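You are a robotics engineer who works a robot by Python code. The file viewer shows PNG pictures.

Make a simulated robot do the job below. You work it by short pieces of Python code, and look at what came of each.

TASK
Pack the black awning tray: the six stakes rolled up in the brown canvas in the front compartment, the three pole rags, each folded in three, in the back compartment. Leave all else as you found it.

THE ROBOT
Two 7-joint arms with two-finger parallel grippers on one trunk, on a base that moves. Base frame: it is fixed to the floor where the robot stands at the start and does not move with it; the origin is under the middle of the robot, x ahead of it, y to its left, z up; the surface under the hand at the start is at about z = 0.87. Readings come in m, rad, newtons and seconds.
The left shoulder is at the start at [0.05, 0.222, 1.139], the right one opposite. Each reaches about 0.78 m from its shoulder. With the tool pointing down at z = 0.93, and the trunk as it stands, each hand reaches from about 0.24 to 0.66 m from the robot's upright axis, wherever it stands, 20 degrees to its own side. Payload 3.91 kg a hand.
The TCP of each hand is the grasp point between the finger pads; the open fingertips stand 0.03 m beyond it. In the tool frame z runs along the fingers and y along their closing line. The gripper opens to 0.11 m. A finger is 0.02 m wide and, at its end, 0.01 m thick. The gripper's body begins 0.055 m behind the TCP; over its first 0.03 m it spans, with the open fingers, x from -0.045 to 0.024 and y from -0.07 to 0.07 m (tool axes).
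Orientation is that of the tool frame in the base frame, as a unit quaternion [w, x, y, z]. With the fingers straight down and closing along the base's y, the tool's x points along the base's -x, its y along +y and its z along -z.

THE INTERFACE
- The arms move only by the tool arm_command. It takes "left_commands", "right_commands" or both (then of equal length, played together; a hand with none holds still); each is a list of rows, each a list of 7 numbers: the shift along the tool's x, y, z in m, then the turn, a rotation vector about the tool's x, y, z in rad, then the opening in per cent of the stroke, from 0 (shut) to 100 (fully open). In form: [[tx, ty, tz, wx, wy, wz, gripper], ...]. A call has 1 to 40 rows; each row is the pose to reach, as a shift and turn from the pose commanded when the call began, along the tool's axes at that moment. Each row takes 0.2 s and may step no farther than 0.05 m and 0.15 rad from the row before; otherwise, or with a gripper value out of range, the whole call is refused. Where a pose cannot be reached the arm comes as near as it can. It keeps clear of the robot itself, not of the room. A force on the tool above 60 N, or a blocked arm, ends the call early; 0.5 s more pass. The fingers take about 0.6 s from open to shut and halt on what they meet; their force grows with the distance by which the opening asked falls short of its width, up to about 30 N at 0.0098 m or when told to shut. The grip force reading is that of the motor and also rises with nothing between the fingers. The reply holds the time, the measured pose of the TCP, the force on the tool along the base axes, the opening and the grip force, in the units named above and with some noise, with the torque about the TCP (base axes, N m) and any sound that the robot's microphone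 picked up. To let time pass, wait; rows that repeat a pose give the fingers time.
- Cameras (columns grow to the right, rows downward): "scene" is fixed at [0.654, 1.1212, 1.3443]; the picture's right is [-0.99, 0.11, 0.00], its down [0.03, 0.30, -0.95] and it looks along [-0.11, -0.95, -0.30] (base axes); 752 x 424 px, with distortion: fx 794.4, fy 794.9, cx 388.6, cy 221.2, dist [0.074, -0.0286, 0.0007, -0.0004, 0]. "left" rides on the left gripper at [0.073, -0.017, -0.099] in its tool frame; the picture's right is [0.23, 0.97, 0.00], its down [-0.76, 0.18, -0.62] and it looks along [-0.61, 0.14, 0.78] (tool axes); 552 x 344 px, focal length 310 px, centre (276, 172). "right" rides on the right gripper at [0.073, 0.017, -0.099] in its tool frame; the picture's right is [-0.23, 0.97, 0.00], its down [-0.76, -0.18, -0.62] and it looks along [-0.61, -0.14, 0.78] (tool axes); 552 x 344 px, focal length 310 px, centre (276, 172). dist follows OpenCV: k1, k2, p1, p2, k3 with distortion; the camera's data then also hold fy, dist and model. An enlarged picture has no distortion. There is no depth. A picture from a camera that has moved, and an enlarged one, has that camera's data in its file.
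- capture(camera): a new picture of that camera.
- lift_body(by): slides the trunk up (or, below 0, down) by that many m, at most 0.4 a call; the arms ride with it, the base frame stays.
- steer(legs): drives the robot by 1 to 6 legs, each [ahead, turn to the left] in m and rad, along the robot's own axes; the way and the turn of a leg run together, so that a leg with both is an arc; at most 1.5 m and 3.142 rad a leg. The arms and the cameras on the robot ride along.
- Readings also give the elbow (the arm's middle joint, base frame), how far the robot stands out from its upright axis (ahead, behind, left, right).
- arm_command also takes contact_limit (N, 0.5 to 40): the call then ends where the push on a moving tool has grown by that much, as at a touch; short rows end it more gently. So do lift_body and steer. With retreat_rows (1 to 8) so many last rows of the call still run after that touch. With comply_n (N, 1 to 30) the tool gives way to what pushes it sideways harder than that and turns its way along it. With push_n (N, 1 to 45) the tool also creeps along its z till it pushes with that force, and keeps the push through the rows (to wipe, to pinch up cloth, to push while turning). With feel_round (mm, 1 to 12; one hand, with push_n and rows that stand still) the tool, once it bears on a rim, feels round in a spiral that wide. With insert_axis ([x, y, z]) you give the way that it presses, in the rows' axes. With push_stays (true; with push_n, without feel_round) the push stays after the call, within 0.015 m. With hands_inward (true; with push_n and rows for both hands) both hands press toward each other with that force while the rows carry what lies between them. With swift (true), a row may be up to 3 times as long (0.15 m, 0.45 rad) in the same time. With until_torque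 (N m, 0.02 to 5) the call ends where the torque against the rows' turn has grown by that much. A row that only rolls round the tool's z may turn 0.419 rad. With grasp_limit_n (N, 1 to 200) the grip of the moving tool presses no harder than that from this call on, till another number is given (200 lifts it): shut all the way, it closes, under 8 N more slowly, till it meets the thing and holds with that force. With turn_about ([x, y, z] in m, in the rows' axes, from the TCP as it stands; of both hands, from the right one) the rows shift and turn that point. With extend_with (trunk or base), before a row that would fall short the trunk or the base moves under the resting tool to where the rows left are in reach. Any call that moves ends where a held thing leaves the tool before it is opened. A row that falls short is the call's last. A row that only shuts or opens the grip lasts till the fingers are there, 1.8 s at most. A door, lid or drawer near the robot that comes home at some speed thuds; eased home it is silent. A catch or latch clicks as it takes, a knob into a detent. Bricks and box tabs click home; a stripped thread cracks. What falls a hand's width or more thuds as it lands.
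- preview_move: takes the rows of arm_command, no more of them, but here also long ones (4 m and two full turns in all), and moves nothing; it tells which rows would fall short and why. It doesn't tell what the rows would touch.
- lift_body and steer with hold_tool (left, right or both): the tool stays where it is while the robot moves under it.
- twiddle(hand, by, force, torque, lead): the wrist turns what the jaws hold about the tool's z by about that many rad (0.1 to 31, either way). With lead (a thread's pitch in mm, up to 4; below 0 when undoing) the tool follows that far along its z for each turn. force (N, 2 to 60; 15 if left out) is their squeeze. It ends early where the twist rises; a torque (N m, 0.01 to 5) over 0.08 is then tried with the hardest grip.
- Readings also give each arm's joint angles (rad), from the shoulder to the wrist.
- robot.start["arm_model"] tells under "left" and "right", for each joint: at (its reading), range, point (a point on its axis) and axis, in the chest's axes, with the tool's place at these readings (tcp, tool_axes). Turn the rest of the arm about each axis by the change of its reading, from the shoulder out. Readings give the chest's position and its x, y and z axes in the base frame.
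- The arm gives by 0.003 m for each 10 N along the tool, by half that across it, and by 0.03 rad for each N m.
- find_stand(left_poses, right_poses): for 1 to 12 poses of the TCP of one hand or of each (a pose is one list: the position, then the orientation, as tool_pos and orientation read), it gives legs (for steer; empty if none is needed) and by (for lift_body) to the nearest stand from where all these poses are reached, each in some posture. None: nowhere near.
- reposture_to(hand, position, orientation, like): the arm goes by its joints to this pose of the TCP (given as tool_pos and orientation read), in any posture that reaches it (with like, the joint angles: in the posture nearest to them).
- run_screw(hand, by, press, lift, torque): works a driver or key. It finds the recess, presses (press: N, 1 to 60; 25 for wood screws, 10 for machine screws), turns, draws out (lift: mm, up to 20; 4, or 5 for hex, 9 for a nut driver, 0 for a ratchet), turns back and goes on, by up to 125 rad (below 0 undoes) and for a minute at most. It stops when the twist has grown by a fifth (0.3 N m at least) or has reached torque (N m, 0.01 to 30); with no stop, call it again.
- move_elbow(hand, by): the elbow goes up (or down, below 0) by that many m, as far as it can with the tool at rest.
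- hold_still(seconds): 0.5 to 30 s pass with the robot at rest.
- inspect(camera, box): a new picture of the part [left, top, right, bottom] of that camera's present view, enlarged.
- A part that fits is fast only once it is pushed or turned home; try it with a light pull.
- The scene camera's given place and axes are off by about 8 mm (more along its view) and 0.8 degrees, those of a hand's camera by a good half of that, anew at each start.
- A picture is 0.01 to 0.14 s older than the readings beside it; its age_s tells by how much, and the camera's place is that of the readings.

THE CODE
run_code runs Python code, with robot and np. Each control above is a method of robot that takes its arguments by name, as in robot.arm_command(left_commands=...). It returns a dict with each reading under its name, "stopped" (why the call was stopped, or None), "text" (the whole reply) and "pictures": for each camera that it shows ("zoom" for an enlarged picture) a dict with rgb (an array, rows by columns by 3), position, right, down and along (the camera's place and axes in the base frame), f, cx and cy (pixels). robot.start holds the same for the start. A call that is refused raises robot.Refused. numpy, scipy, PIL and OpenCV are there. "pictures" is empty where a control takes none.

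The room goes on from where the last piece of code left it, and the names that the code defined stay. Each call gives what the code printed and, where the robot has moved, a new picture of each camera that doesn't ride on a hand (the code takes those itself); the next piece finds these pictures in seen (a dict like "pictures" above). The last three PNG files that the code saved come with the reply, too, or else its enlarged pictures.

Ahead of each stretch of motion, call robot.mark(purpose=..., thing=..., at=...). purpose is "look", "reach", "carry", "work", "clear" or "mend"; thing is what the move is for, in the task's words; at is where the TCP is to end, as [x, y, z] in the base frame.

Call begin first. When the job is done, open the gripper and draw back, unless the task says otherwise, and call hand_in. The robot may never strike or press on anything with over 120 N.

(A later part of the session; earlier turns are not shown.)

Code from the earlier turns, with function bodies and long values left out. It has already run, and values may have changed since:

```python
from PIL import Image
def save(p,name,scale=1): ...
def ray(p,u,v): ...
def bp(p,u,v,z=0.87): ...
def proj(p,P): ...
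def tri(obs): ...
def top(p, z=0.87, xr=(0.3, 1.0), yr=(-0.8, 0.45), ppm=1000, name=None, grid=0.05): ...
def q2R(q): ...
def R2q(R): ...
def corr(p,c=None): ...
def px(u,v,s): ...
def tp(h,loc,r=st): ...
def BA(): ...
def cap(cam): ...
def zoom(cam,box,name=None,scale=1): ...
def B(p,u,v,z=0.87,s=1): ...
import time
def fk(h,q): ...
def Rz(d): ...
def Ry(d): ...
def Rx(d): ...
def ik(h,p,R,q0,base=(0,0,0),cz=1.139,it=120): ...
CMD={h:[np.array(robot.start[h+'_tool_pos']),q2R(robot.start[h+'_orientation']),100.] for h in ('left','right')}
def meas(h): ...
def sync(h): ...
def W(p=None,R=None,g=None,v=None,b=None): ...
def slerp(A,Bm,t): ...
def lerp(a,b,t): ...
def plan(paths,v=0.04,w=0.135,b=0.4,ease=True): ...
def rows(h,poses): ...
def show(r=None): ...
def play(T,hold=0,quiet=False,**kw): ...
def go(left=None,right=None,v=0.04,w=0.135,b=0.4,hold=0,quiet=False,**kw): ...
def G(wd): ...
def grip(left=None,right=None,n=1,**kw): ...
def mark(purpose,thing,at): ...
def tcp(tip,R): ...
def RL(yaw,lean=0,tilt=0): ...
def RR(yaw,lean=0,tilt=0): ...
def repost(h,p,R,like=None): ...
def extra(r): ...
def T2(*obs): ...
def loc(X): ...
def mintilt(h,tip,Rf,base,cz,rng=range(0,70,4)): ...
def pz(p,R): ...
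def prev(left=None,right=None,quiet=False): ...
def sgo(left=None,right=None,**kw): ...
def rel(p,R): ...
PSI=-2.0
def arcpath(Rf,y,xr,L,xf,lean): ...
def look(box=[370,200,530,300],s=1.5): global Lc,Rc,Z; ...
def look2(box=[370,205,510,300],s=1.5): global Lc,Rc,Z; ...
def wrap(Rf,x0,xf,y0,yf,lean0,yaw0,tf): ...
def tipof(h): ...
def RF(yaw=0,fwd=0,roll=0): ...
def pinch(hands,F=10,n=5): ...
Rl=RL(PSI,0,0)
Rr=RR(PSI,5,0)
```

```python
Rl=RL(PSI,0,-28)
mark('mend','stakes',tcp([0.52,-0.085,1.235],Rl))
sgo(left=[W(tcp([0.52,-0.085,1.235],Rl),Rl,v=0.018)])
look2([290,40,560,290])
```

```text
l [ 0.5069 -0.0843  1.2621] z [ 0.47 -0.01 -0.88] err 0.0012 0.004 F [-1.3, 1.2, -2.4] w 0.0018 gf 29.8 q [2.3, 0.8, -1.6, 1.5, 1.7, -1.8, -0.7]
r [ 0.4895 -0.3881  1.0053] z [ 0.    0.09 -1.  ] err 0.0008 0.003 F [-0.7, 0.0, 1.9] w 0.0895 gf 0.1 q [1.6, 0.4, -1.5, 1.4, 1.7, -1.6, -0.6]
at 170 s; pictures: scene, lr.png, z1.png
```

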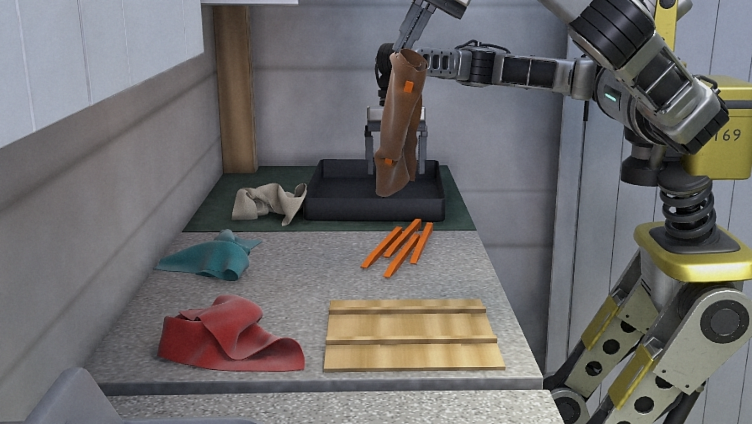

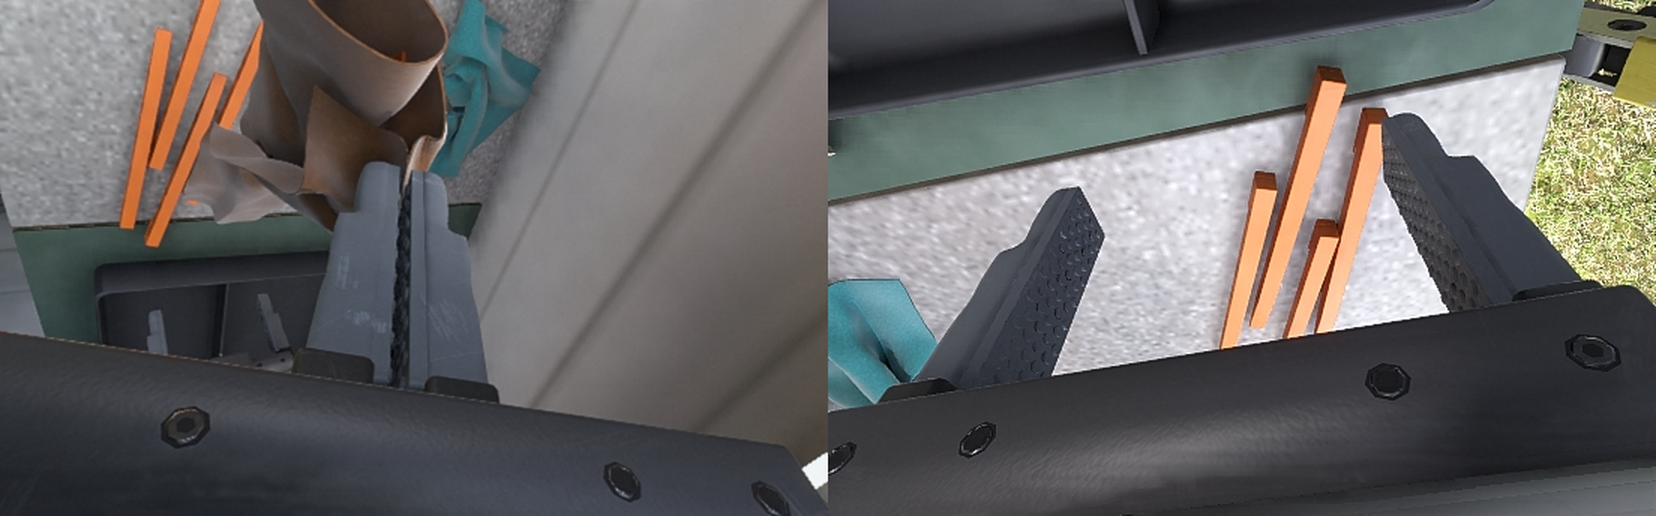

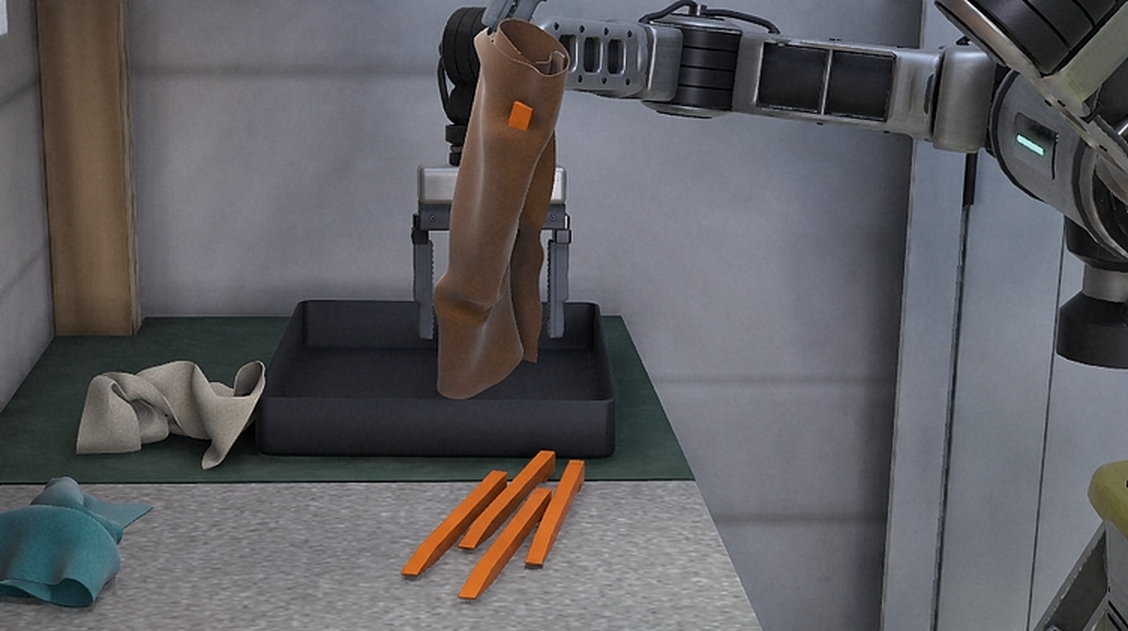

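```python
time.sleep(1.5)
Za=zoom('scene',[360,40,450,130],'z1.png',1.7)
Zb=zoom('scene',[355,120,445,205],'z2.png',1.7)
Zl=zoom('left',[100,0,340,170],'l.png',2)
```

```text
at 171 s; pictures: z1.png, z2.png, l.png
```

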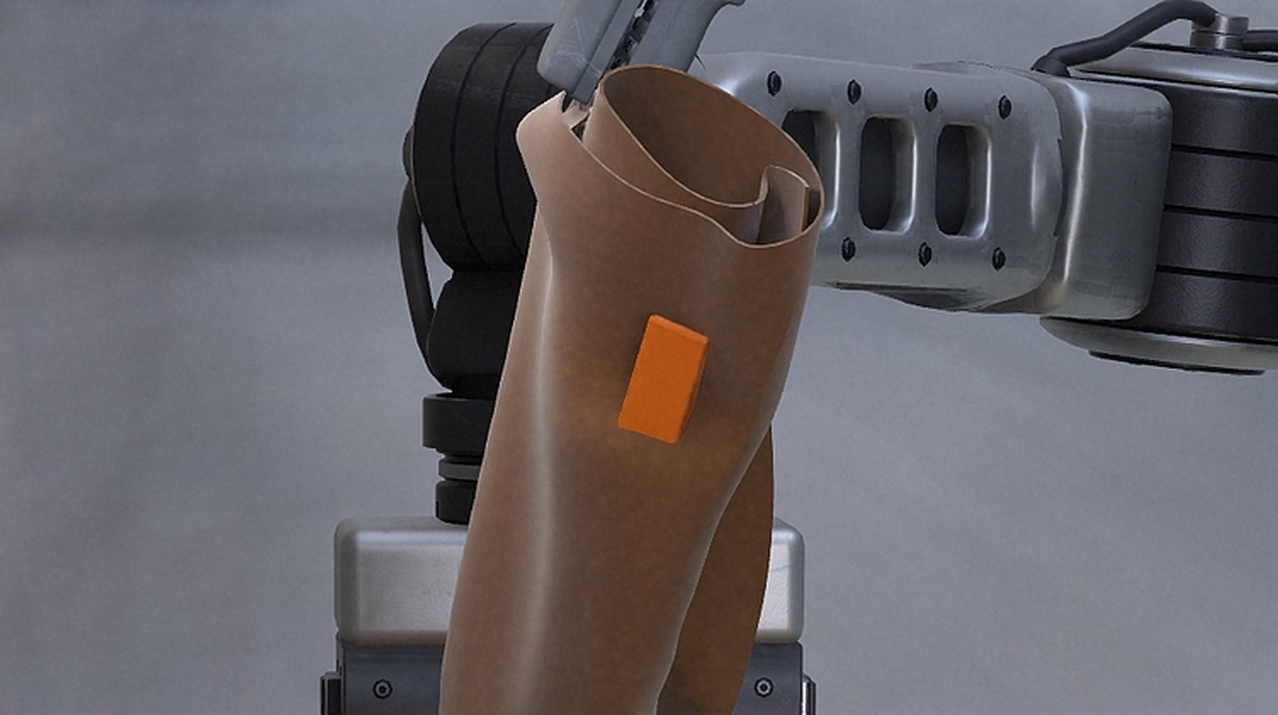

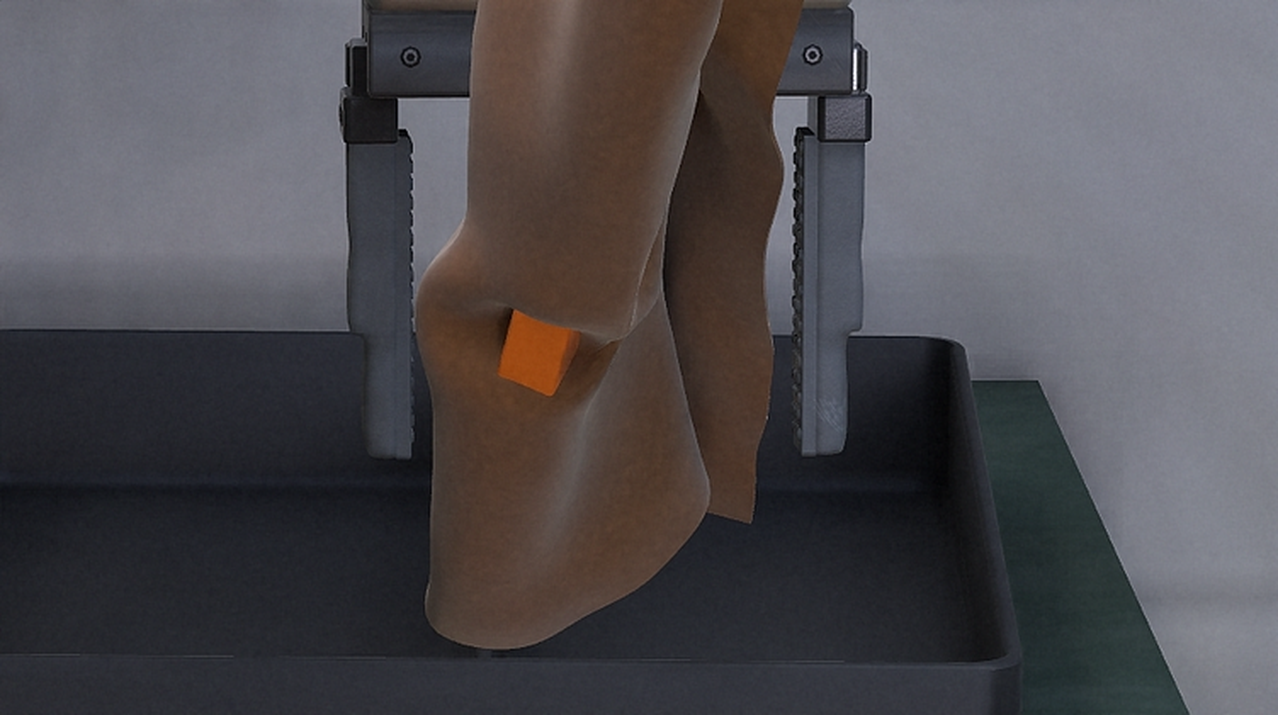

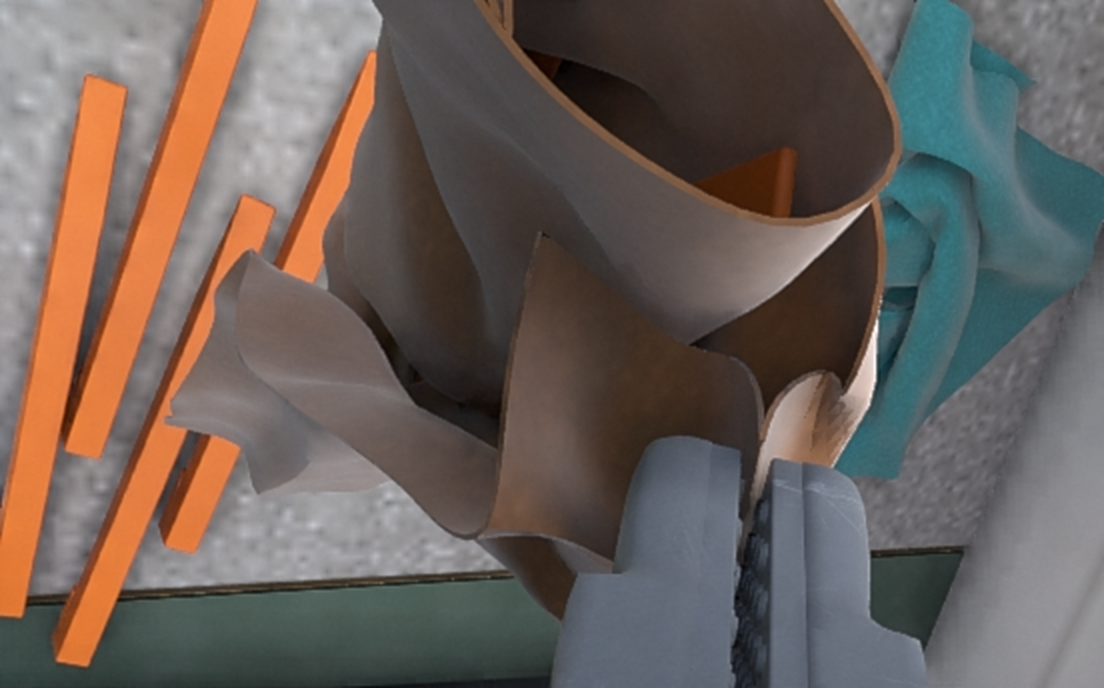

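```python
Rc=cap('right');Lc=cap('left');Z=zoom('scene',[345,210,455,285],'z1.png',2)
a=top(corr(Rc),z=0.883,xr=(0.40,0.62),yr=(-0.40,-0.04),ppm=3000,grid=0.02)
b=top(corr(Z),z=0.883,xr=(0.40,0.62),yr=(-0.40,-0.04),ppm=3000,grid=0.02)
Image.fromarray(np.vstack([a,b])).save('t1.png');save(Rc,'r.png',2)
```

```text
at 171 s; pictures: z1.png, t1.png, r.png
```

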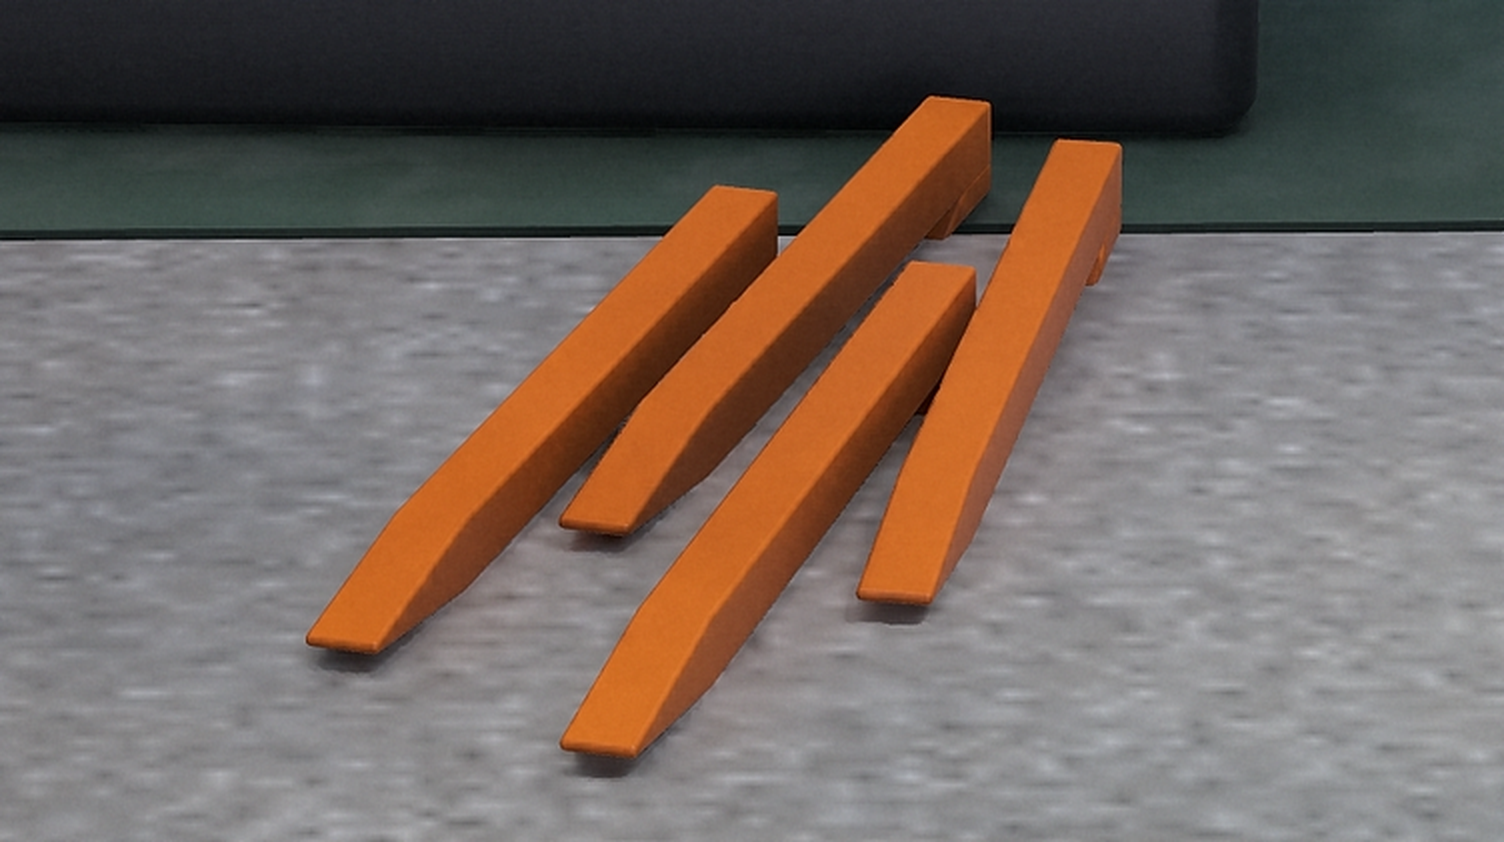

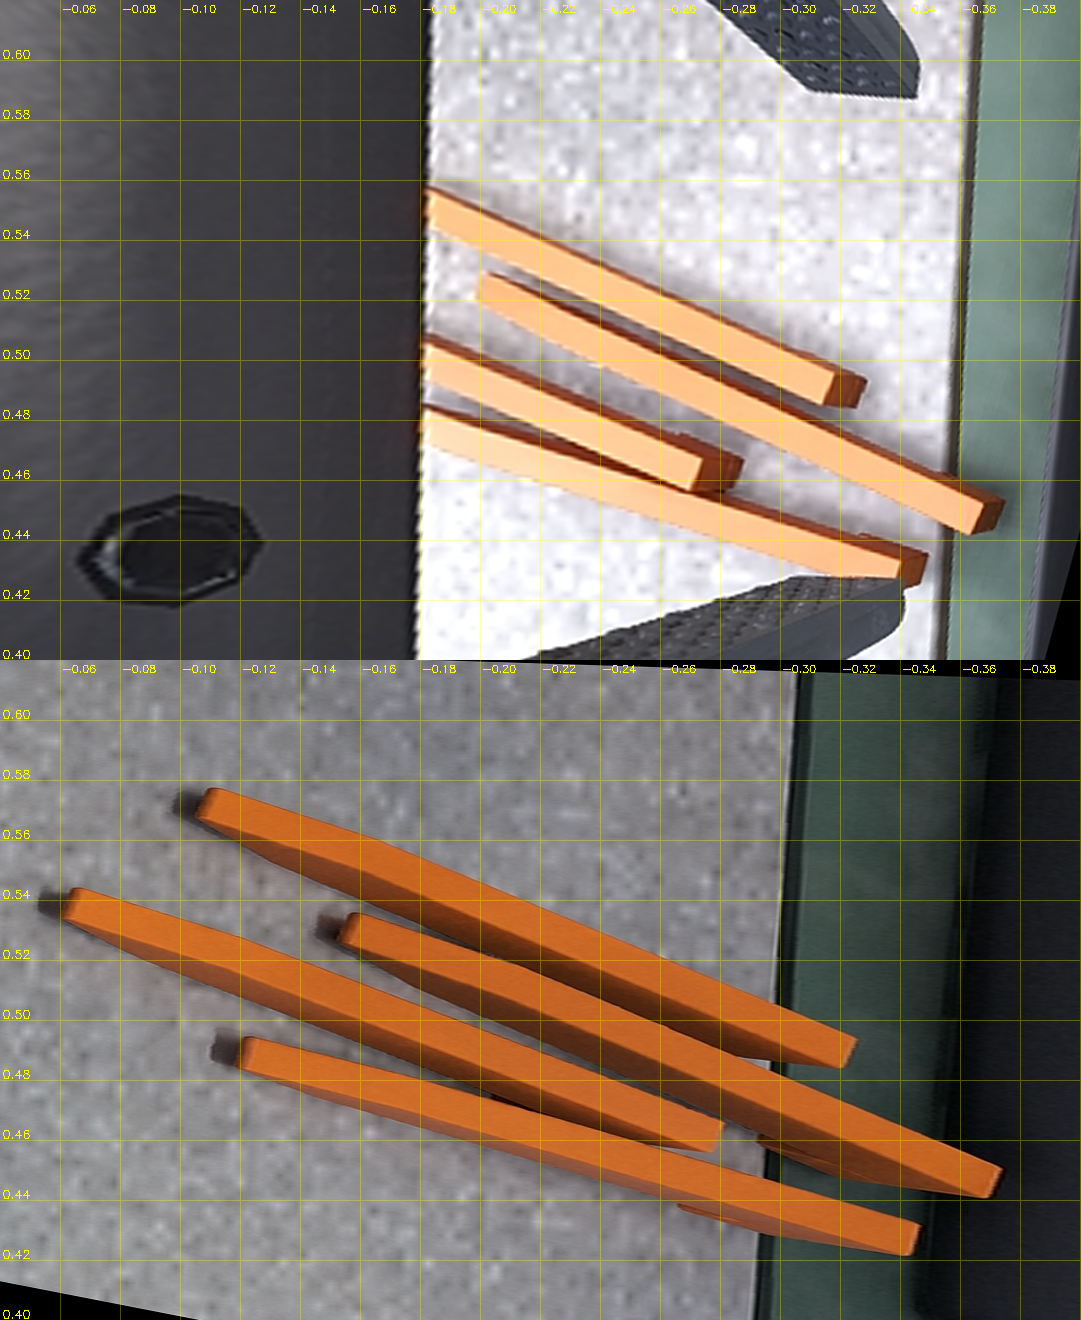

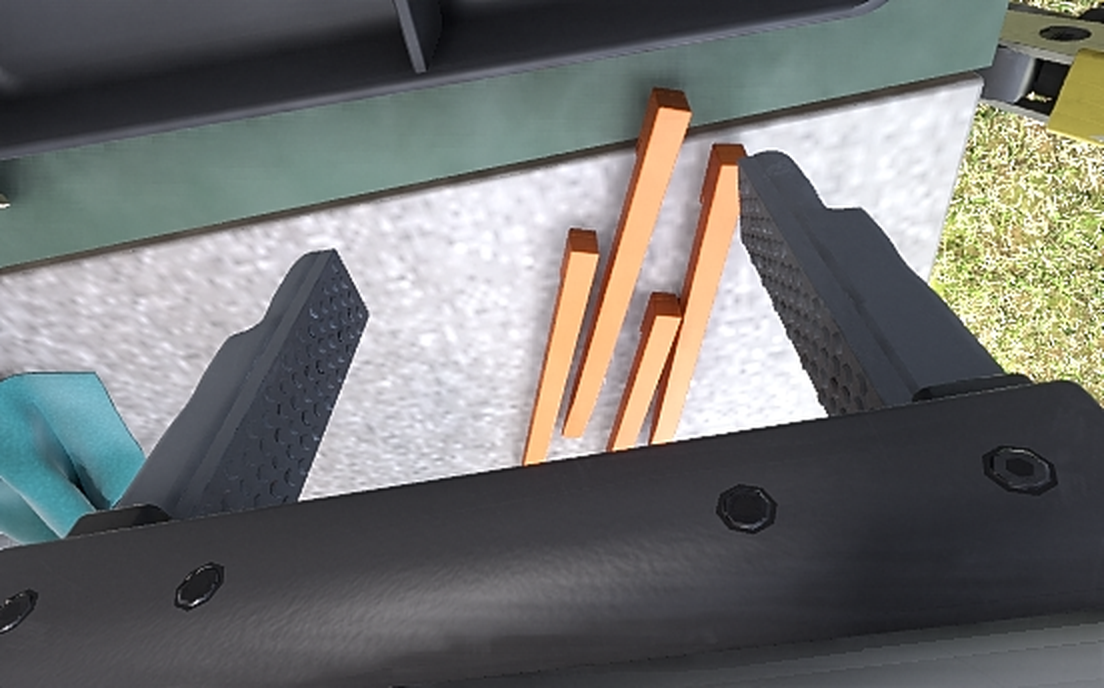

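```python
Rg=RR(-21,0);C=np.array([0.4893,-0.2465,0.8718])
mark('mend','stakes',tcp(C,Rg))
sgo(left=[W(tcp([0.50,0.0,1.235],Rl),v=0.025),W(tcp([0.49,0.07,1.235],Rl),v=0.025),W()],right=[W(tcp([0.49,-0.31,0.96],Rg),Rg,G(0.088),v=0.025),W(tcp(C+[0,0,0.035],Rg),v=0.025),W(tcp(C,Rg),v=0.012)],quiet=True)
p_,R_,_=CMD['right']
play({'right':[(p_,R_,G(x)) for x in (0.076,0.064,0.054,0.044,0.0)]})
Rc=cap('right');save(Rc,'r.png',1.5);Z=zoom('scene',[345,210,455,285],'z1.png',1.5)
```

```text
l [0.4765 0.0701 1.2618] z [ 0.47 -0.01 -0.88] err 0.0008 0.007 F [-1.2, 1.0, -1.1] w 0.0018 gf 30.0 q [2.3, 1.1, -1.5, 1.6, 1.6, -1.9, -1.0]
r [ 0.4891 -0.2466  0.9018] z [ 0. -0. -1.] err 0.0002 0.003 F [-1.4, -1.4, 1.3] w 0.0462 gf 30.1 q [1.5, -0.1, -1.6, 1.1, 1.5, -1.5, -0.2]
at 183 s; pictures: scene, r.png, z1.png
```

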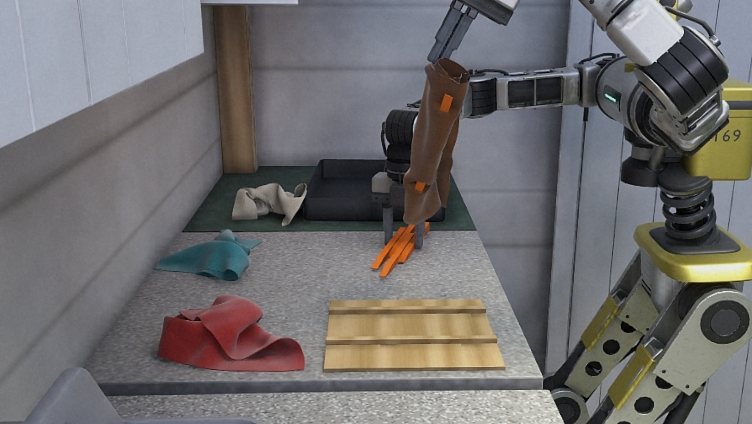

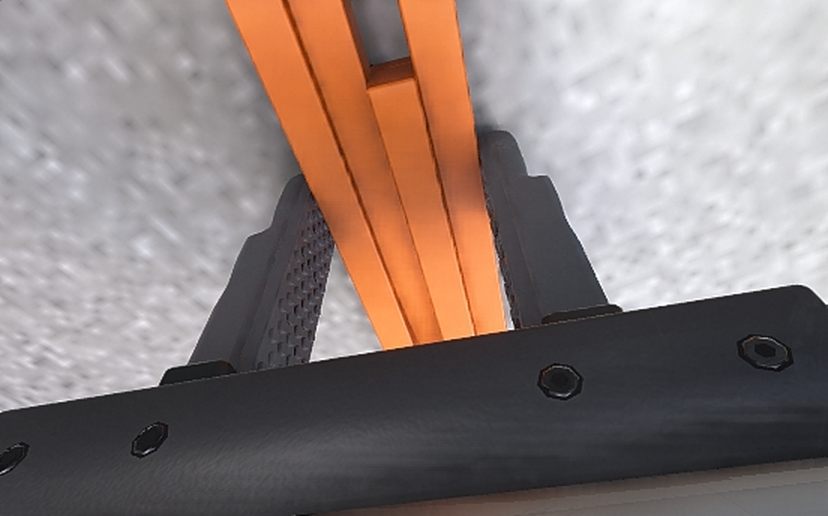

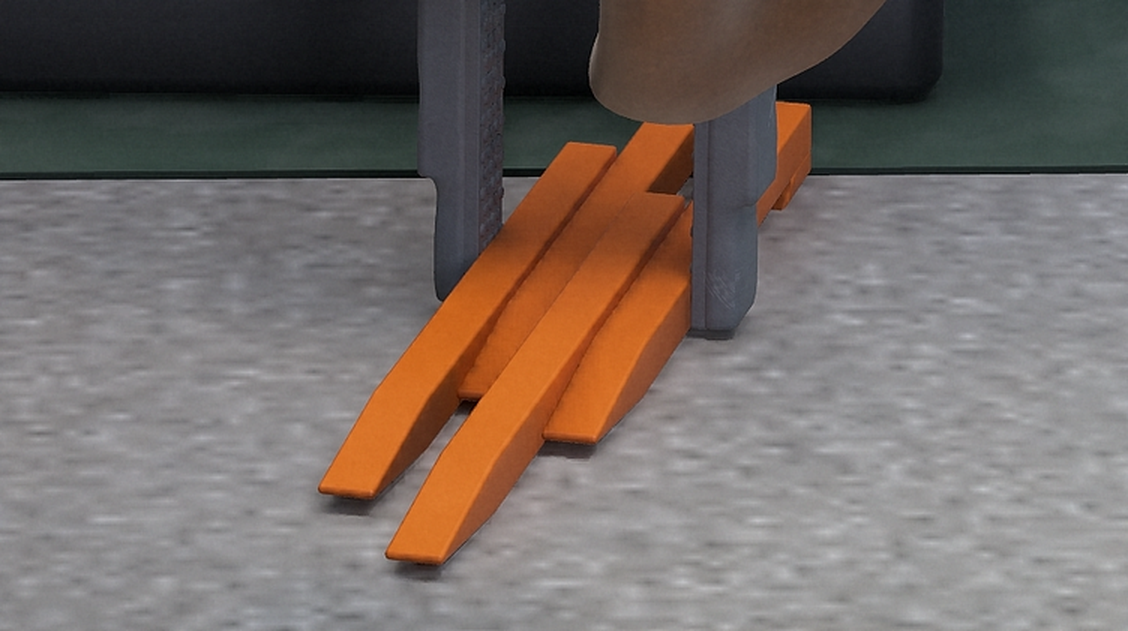

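```python
TY=-6.6;TA=Rz(TY)[:,1];TE=Rz(TY)[:,0]
F0=np.array([0.4535,-0.393,0]);Rt=RR(TY,0)
def fc(d,z,e=0): return F0-d*TA+e*TE+np.array([0,0,z])
mark('mend','stakes',tcp(fc(0.183,0.877),Rt))
sgo(right=[W(tcp(C+[0,0,0.075],Rg),v=0.025,b=0.3),W(tcp(fc(0.183,0.95),Rt),Rt,b=0.3),W(tcp(fc(0.183,0.885),Rt),v=0.02)],quiet=True)
r=go(right=[W(tcp(fc(0.183,0.873),Rt),v=0.004)],contact_limit=6)
print(r['right_elbow'],r['stands out'])
Rc=cap('right');save(Rc,'r.png',1.5);Z=zoom('scene',[345,140,475,235],'z1.png',1.5)
```

```text
l [0.4762 0.0702 1.262 ] z [ 0.47 -0.01 -0.88] err 0.0007 0.007 F [0.3, 1.2, -1.9] w 0.0018 gf 30.1 q [2.3, 1.1, -1.5, 1.6, 1.6, -1.9, -1.0]
r [ 0.4329 -0.5754  0.9058] z [-0.  0. -1.] err 0.0029 0.004 F [-1.3, 1.1, 6.2] w 0.0462 gf 29.6 q [1.5, 0.9, -1.6, 1.7, 1.5, -1.5, -0.8]
[0.192, -0.732, 1.12] [0.52, 0.29, 0.54, 0.51]
at 191 s; pictures: scene, r.png, z1.png
```

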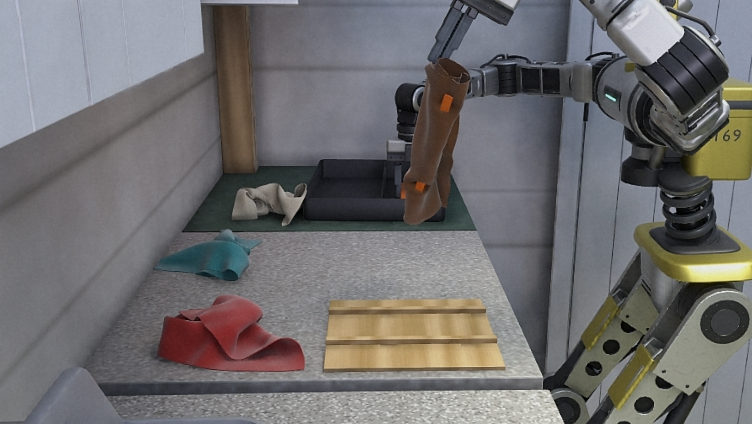

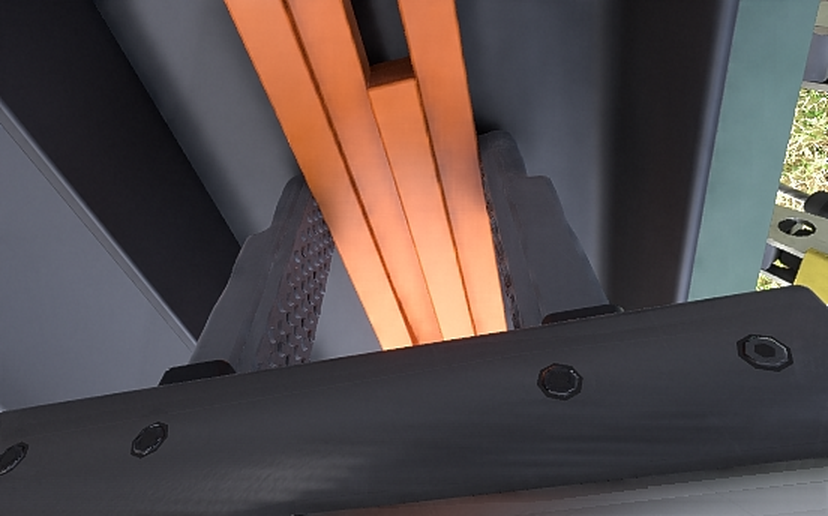

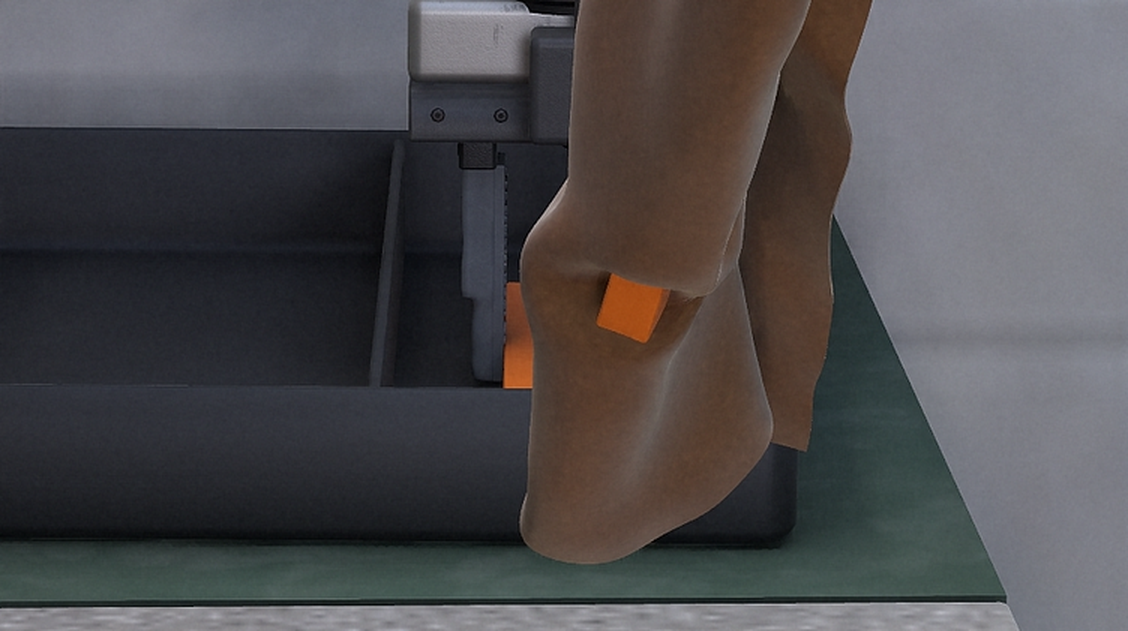

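```python
go(right=[W(tcp(fc(0.183,0.8768),Rt))],grasp_limit_n=1.5,hold=2)
r=go(right=[W(tcp(fc(0.077,0.8768),Rt),v=0.008)],contact_limit=7)
Rc=cap('right');save(Rc,'r.png',1.5);Z=zoom('scene',[295,140,475,240],'z1.png',1.5)
```

```text
l [0.4766 0.07   1.2619] z [ 0.47 -0.01 -0.88] err 0.0009 0.007 F [0.4, 1.2, -2.0] w 0.0018 gf 29.8 q [2.3, 1.1, -1.5, 1.6, 1.6, -1.9, -1.0]
r [ 0.4328 -0.5754  0.9067] z [ 0. -0. -1.] err 0.0007 0.005 F [0.0, 1.3, 1.1] w 0.0475 gf 3.1 q [1.5, 0.9, -1.6, 1.7, 1.5, -1.5, -0.8]
>> stopped in row 6 (right hand): the force on the tool changed by as much as was asked; the commanded pose now lies on the row's line, as far along as the tool got
STOP stopped in row 6 (right hand): the force on the tool changed by as much as was asked; the commanded pose now lies on the row's line, as far along as the tool got
l [0.4766 0.0702 1.2618] z [ 0.47 -0.01 -0.88] err 0.0008 0.007 F [0.1, 2.1, -2.6] w 0.0018 gf 30.3 q [2.3, 1.1, -1.5, 1.6, 1.6, -1.9, -1.0]
r [ 0.437  -0.5399  0.9065] z [ 0. -0. -1.] err 0.0000 0.000 F [-1.7, 0.7, -0.4] w 0.0475 gf 3.2 q [1.5, 0.8, -1.6, 1.7, 1.5, -1.5, -0.7]
at 199 s; pictures: scene, r.png, z1.png
```

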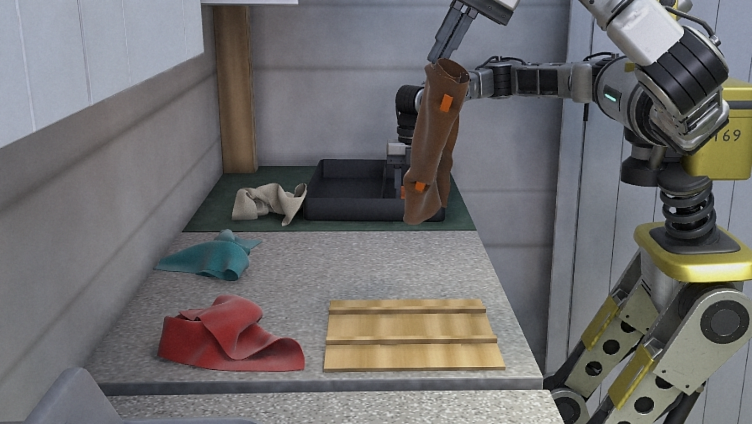

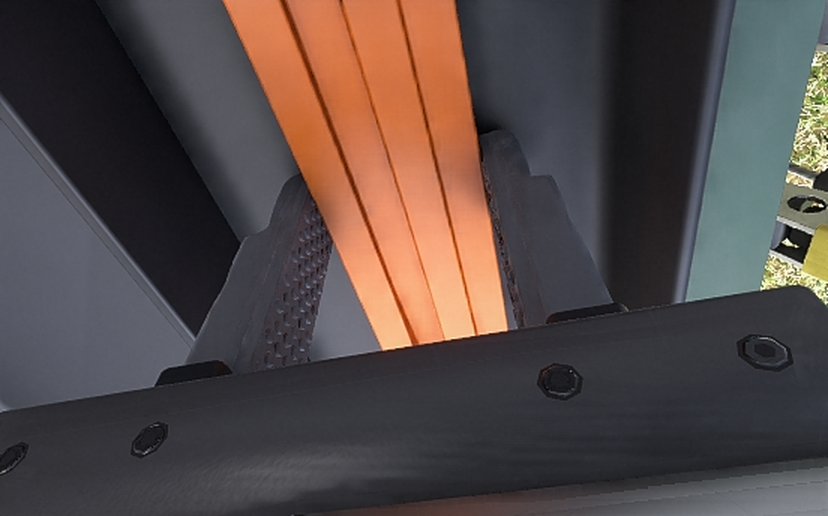

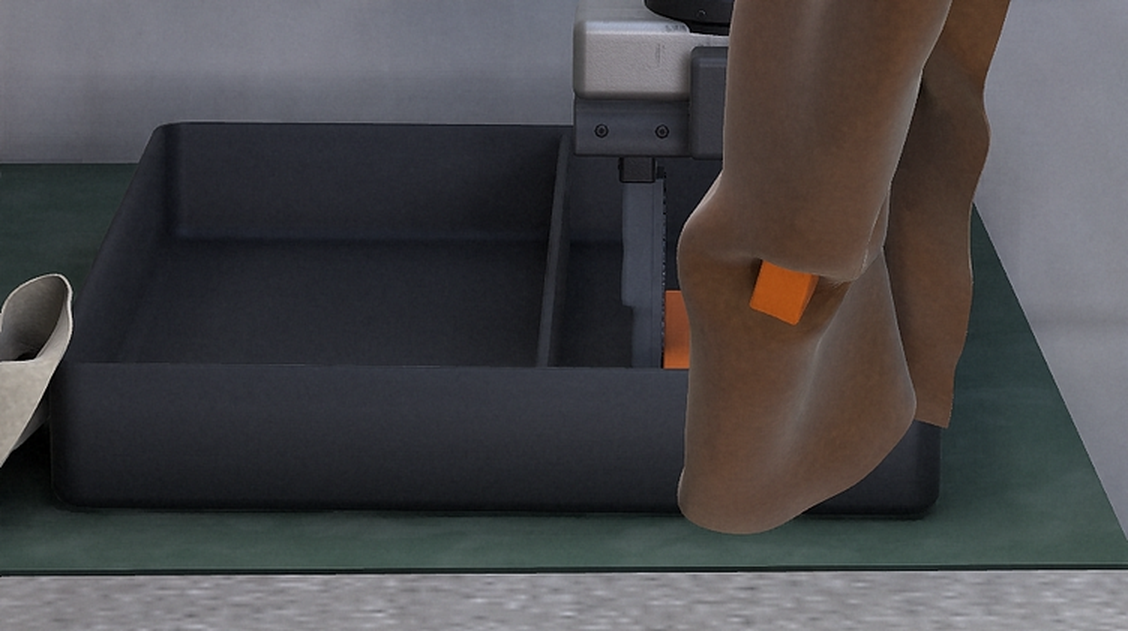

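```python
CMD['right'][1]=Rt
r=go(right=[W(tcp(fc(0.077,0.8768),Rt),v=0.008)],contact_limit=13,grasp_limit_n=1)
Rc=cap('right');save(Rc,'r.png',1.5);Z=zoom('scene',[295,140,475,240],'z1.png',1.5)
```

```text
l [0.4765 0.0697 1.262 ] z [ 0.47 -0.01 -0.88] err 0.0011 0.007 F [0.3, 2.4, -2.8] w 0.0018 gf 29.7 q [2.3, 1.1, -1.5, 1.6, 1.6, -1.9, -1.0]
r [ 0.4439 -0.472   0.9069] z [ 0. -0. -1.] err 0.0026 0.002 F [-1.0, -4.7, -0.2] w 0.0478 gf 2.5 q [1.5, 0.7, -1.6, 1.7, 1.5, -1.5, -0.6]
at 206 s; pictures: scene, r.png, z1.png
```

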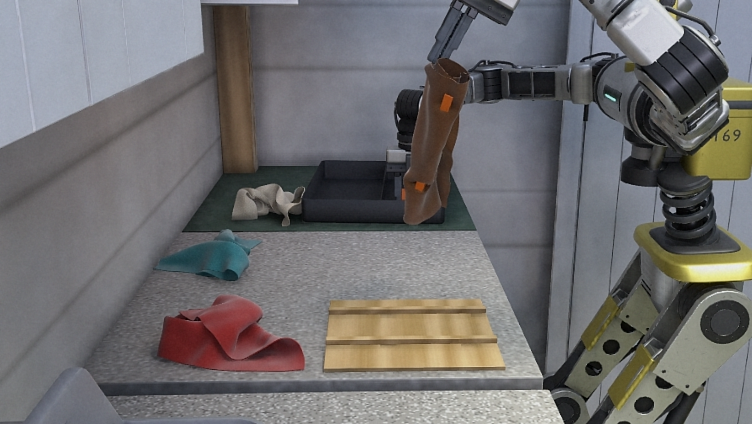

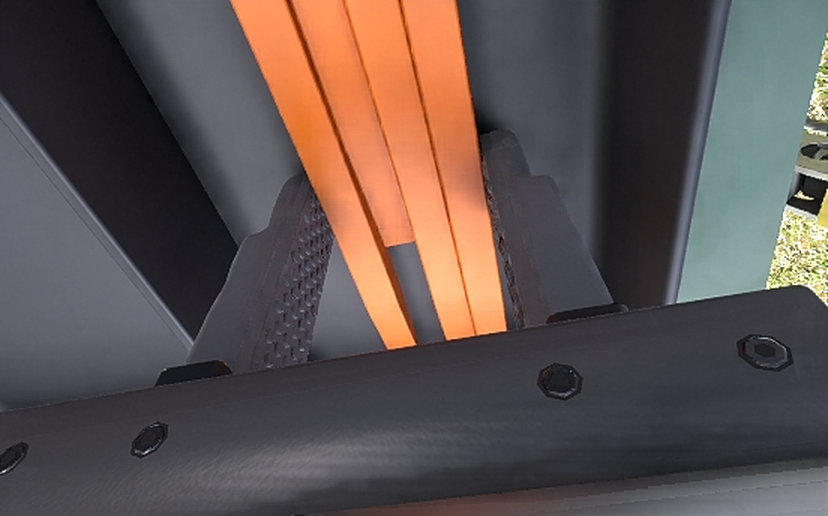

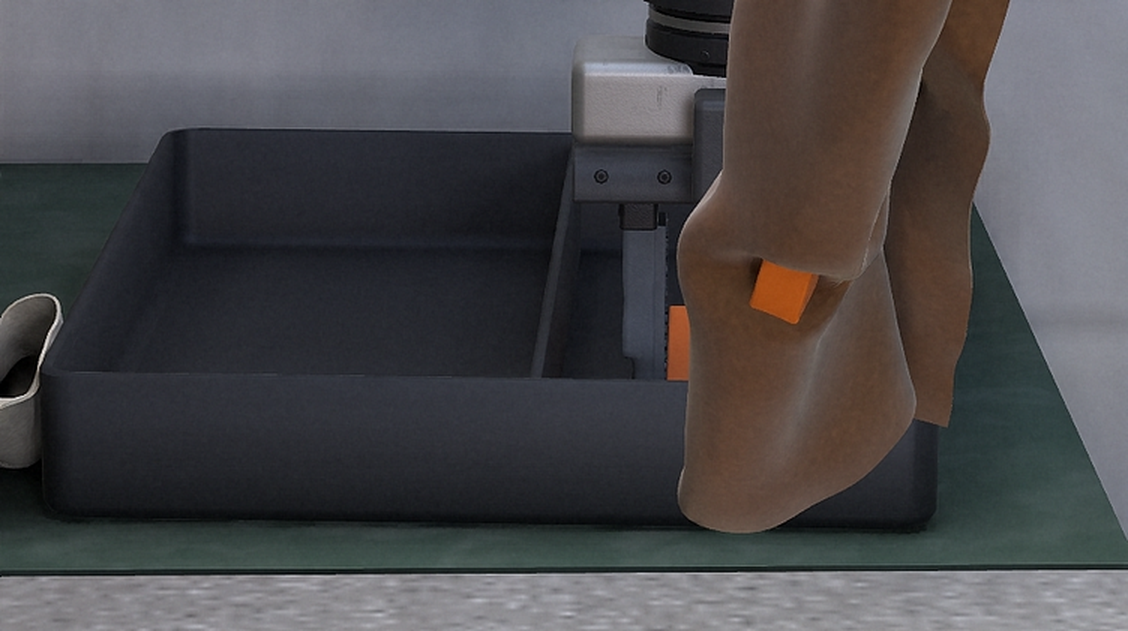

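```python
sync('right');CMD['right'][1]=Rt
grip(right=G(0.058),quiet=True,grasp_limit_n=200)
Rt2=RR(TY-1,-15)
mark('mend','stakes',tcp(fc(0.265,0.88),Rt2))
r=sgo(right=[W(tcp(fc(0.08,0.915),Rt),v=0.025),W(tcp(fc(0.265,0.925),Rt2),Rt2,G(0.003))])
print(r['right_elbow'])
Rc=cap('right');save(Rc,'r.png',1.5)
top(corr(Rc),z=0.889,xr=(0.35,0.53),yr=(-0.72,-0.38),ppm=3000,grid=0.02,name='t1.png')
Z=zoom('scene',[295,140,475,240],'z1.png',1.5)
```

```text
l [0.4766 0.0701 1.2616] z [ 0.47 -0.01 -0.88] err 0.0008 0.007 F [-0.1, 2.2, -2.0] w 0.0018 gf 29.8 q [2.3, 1.1, -1.5, 1.6, 1.6, -1.9, -1.0]
r [ 0.4237 -0.6468  0.9546] z [-0.03 -0.25 -0.97] err 0.0019 0.003 F [1.1, 1.7, 0.1] w 0.004 gf 0.0 q [1.6, 1.0, -1.6, 1.7, 1.4, -1.7, -0.9]
[0.179, -0.741, 1.145]
at 211 s; pictures: scene, r.png, t1.png, z1.png
```

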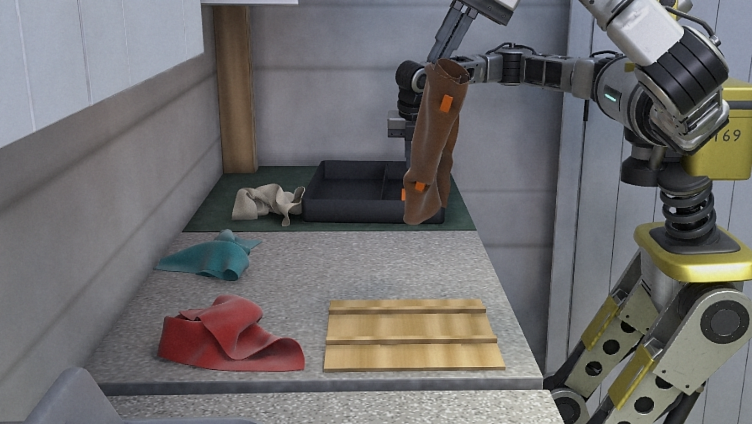

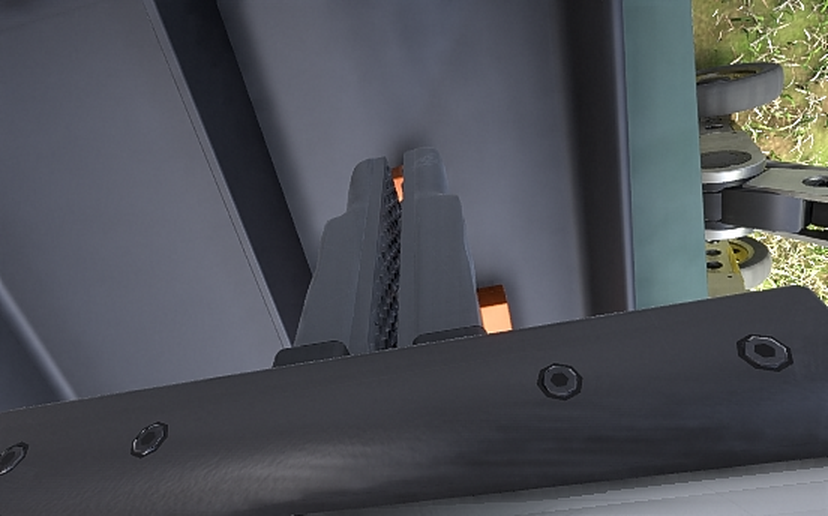

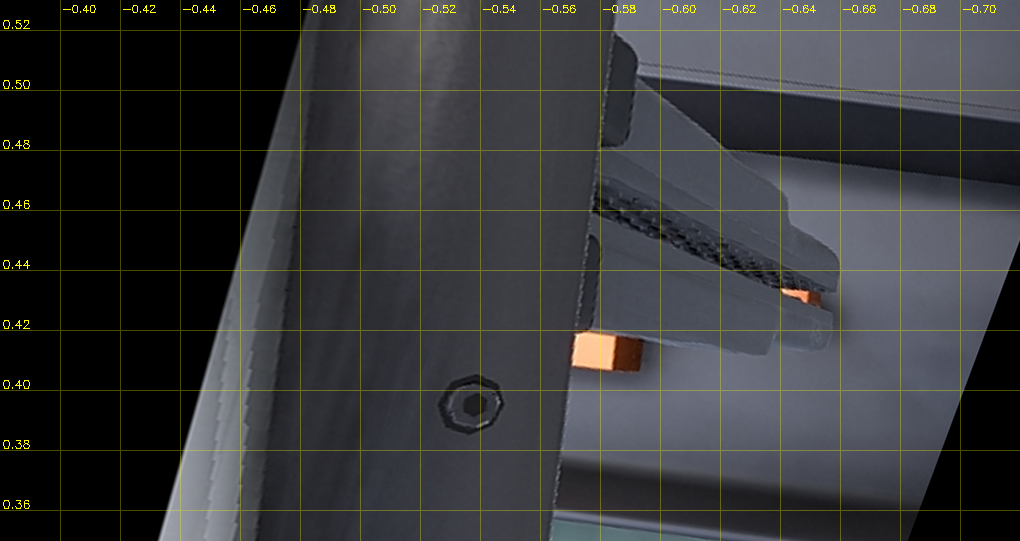

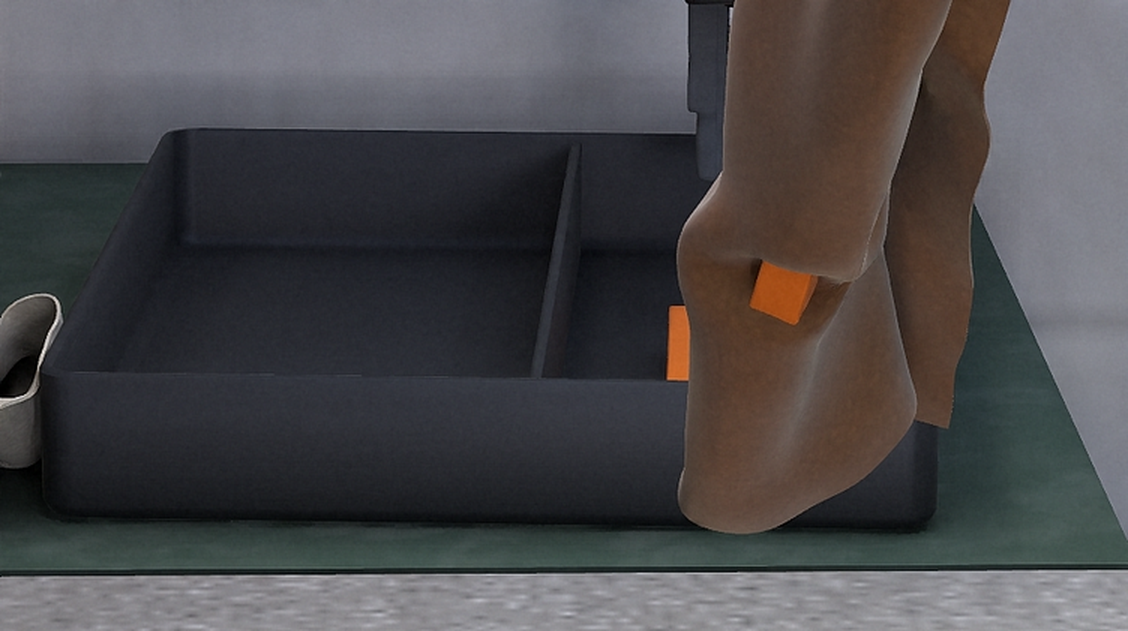

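```python
a0=np.array([0.4265,-0.668,0.880]);a1=np.array([0.4355,-0.6005,0.880])
sgo(right=[W(tcp(a0+[0,0,0.02],Rt2),v=0.02),W(tcp(a0,Rt2),v=0.015,b=0.15),W(tcp(a1,Rt2),v=0.015)],quiet=True)
mark('mend','stakes',[0.45,-0.42,1.05])
Rt3=RR(TY,0)
sgo(right=[W(tcp(a1+[0,-0.006,0.04],Rt2),v=0.025),W(tcp([0.44,-0.56,0.99],Rt3),Rt3,G(0.03))])
Rc=cap('right');save(Rc,'r.png',1.5)
top(corr(Rc),z=0.888,xr=(0.35,0.56),yr=(-0.66,-0.32),ppm=3000,grid=0.02,name='t1.png')
RT4=Rc
```

```text
l [0.4765 0.07   1.262 ] z [ 0.47 -0.01 -0.88] err 0.0009 0.007 F [-0.2, 0.9, -0.6] w 0.0018 gf 30.1 q [2.3, 1.1, -1.5, 1.6, 1.6, -1.9, -1.0]
r [ 0.4403 -0.5584  1.0213] z [ 0. -0. -1.] err 0.0021 0.003 F [-0.3, -0.7, -1.2] w 0.0302 gf 0.1 q [1.7, 0.8, -1.5, 1.6, 1.7, -1.7, -0.8]
at 214 s; pictures: scene, r.png, t1.png
```

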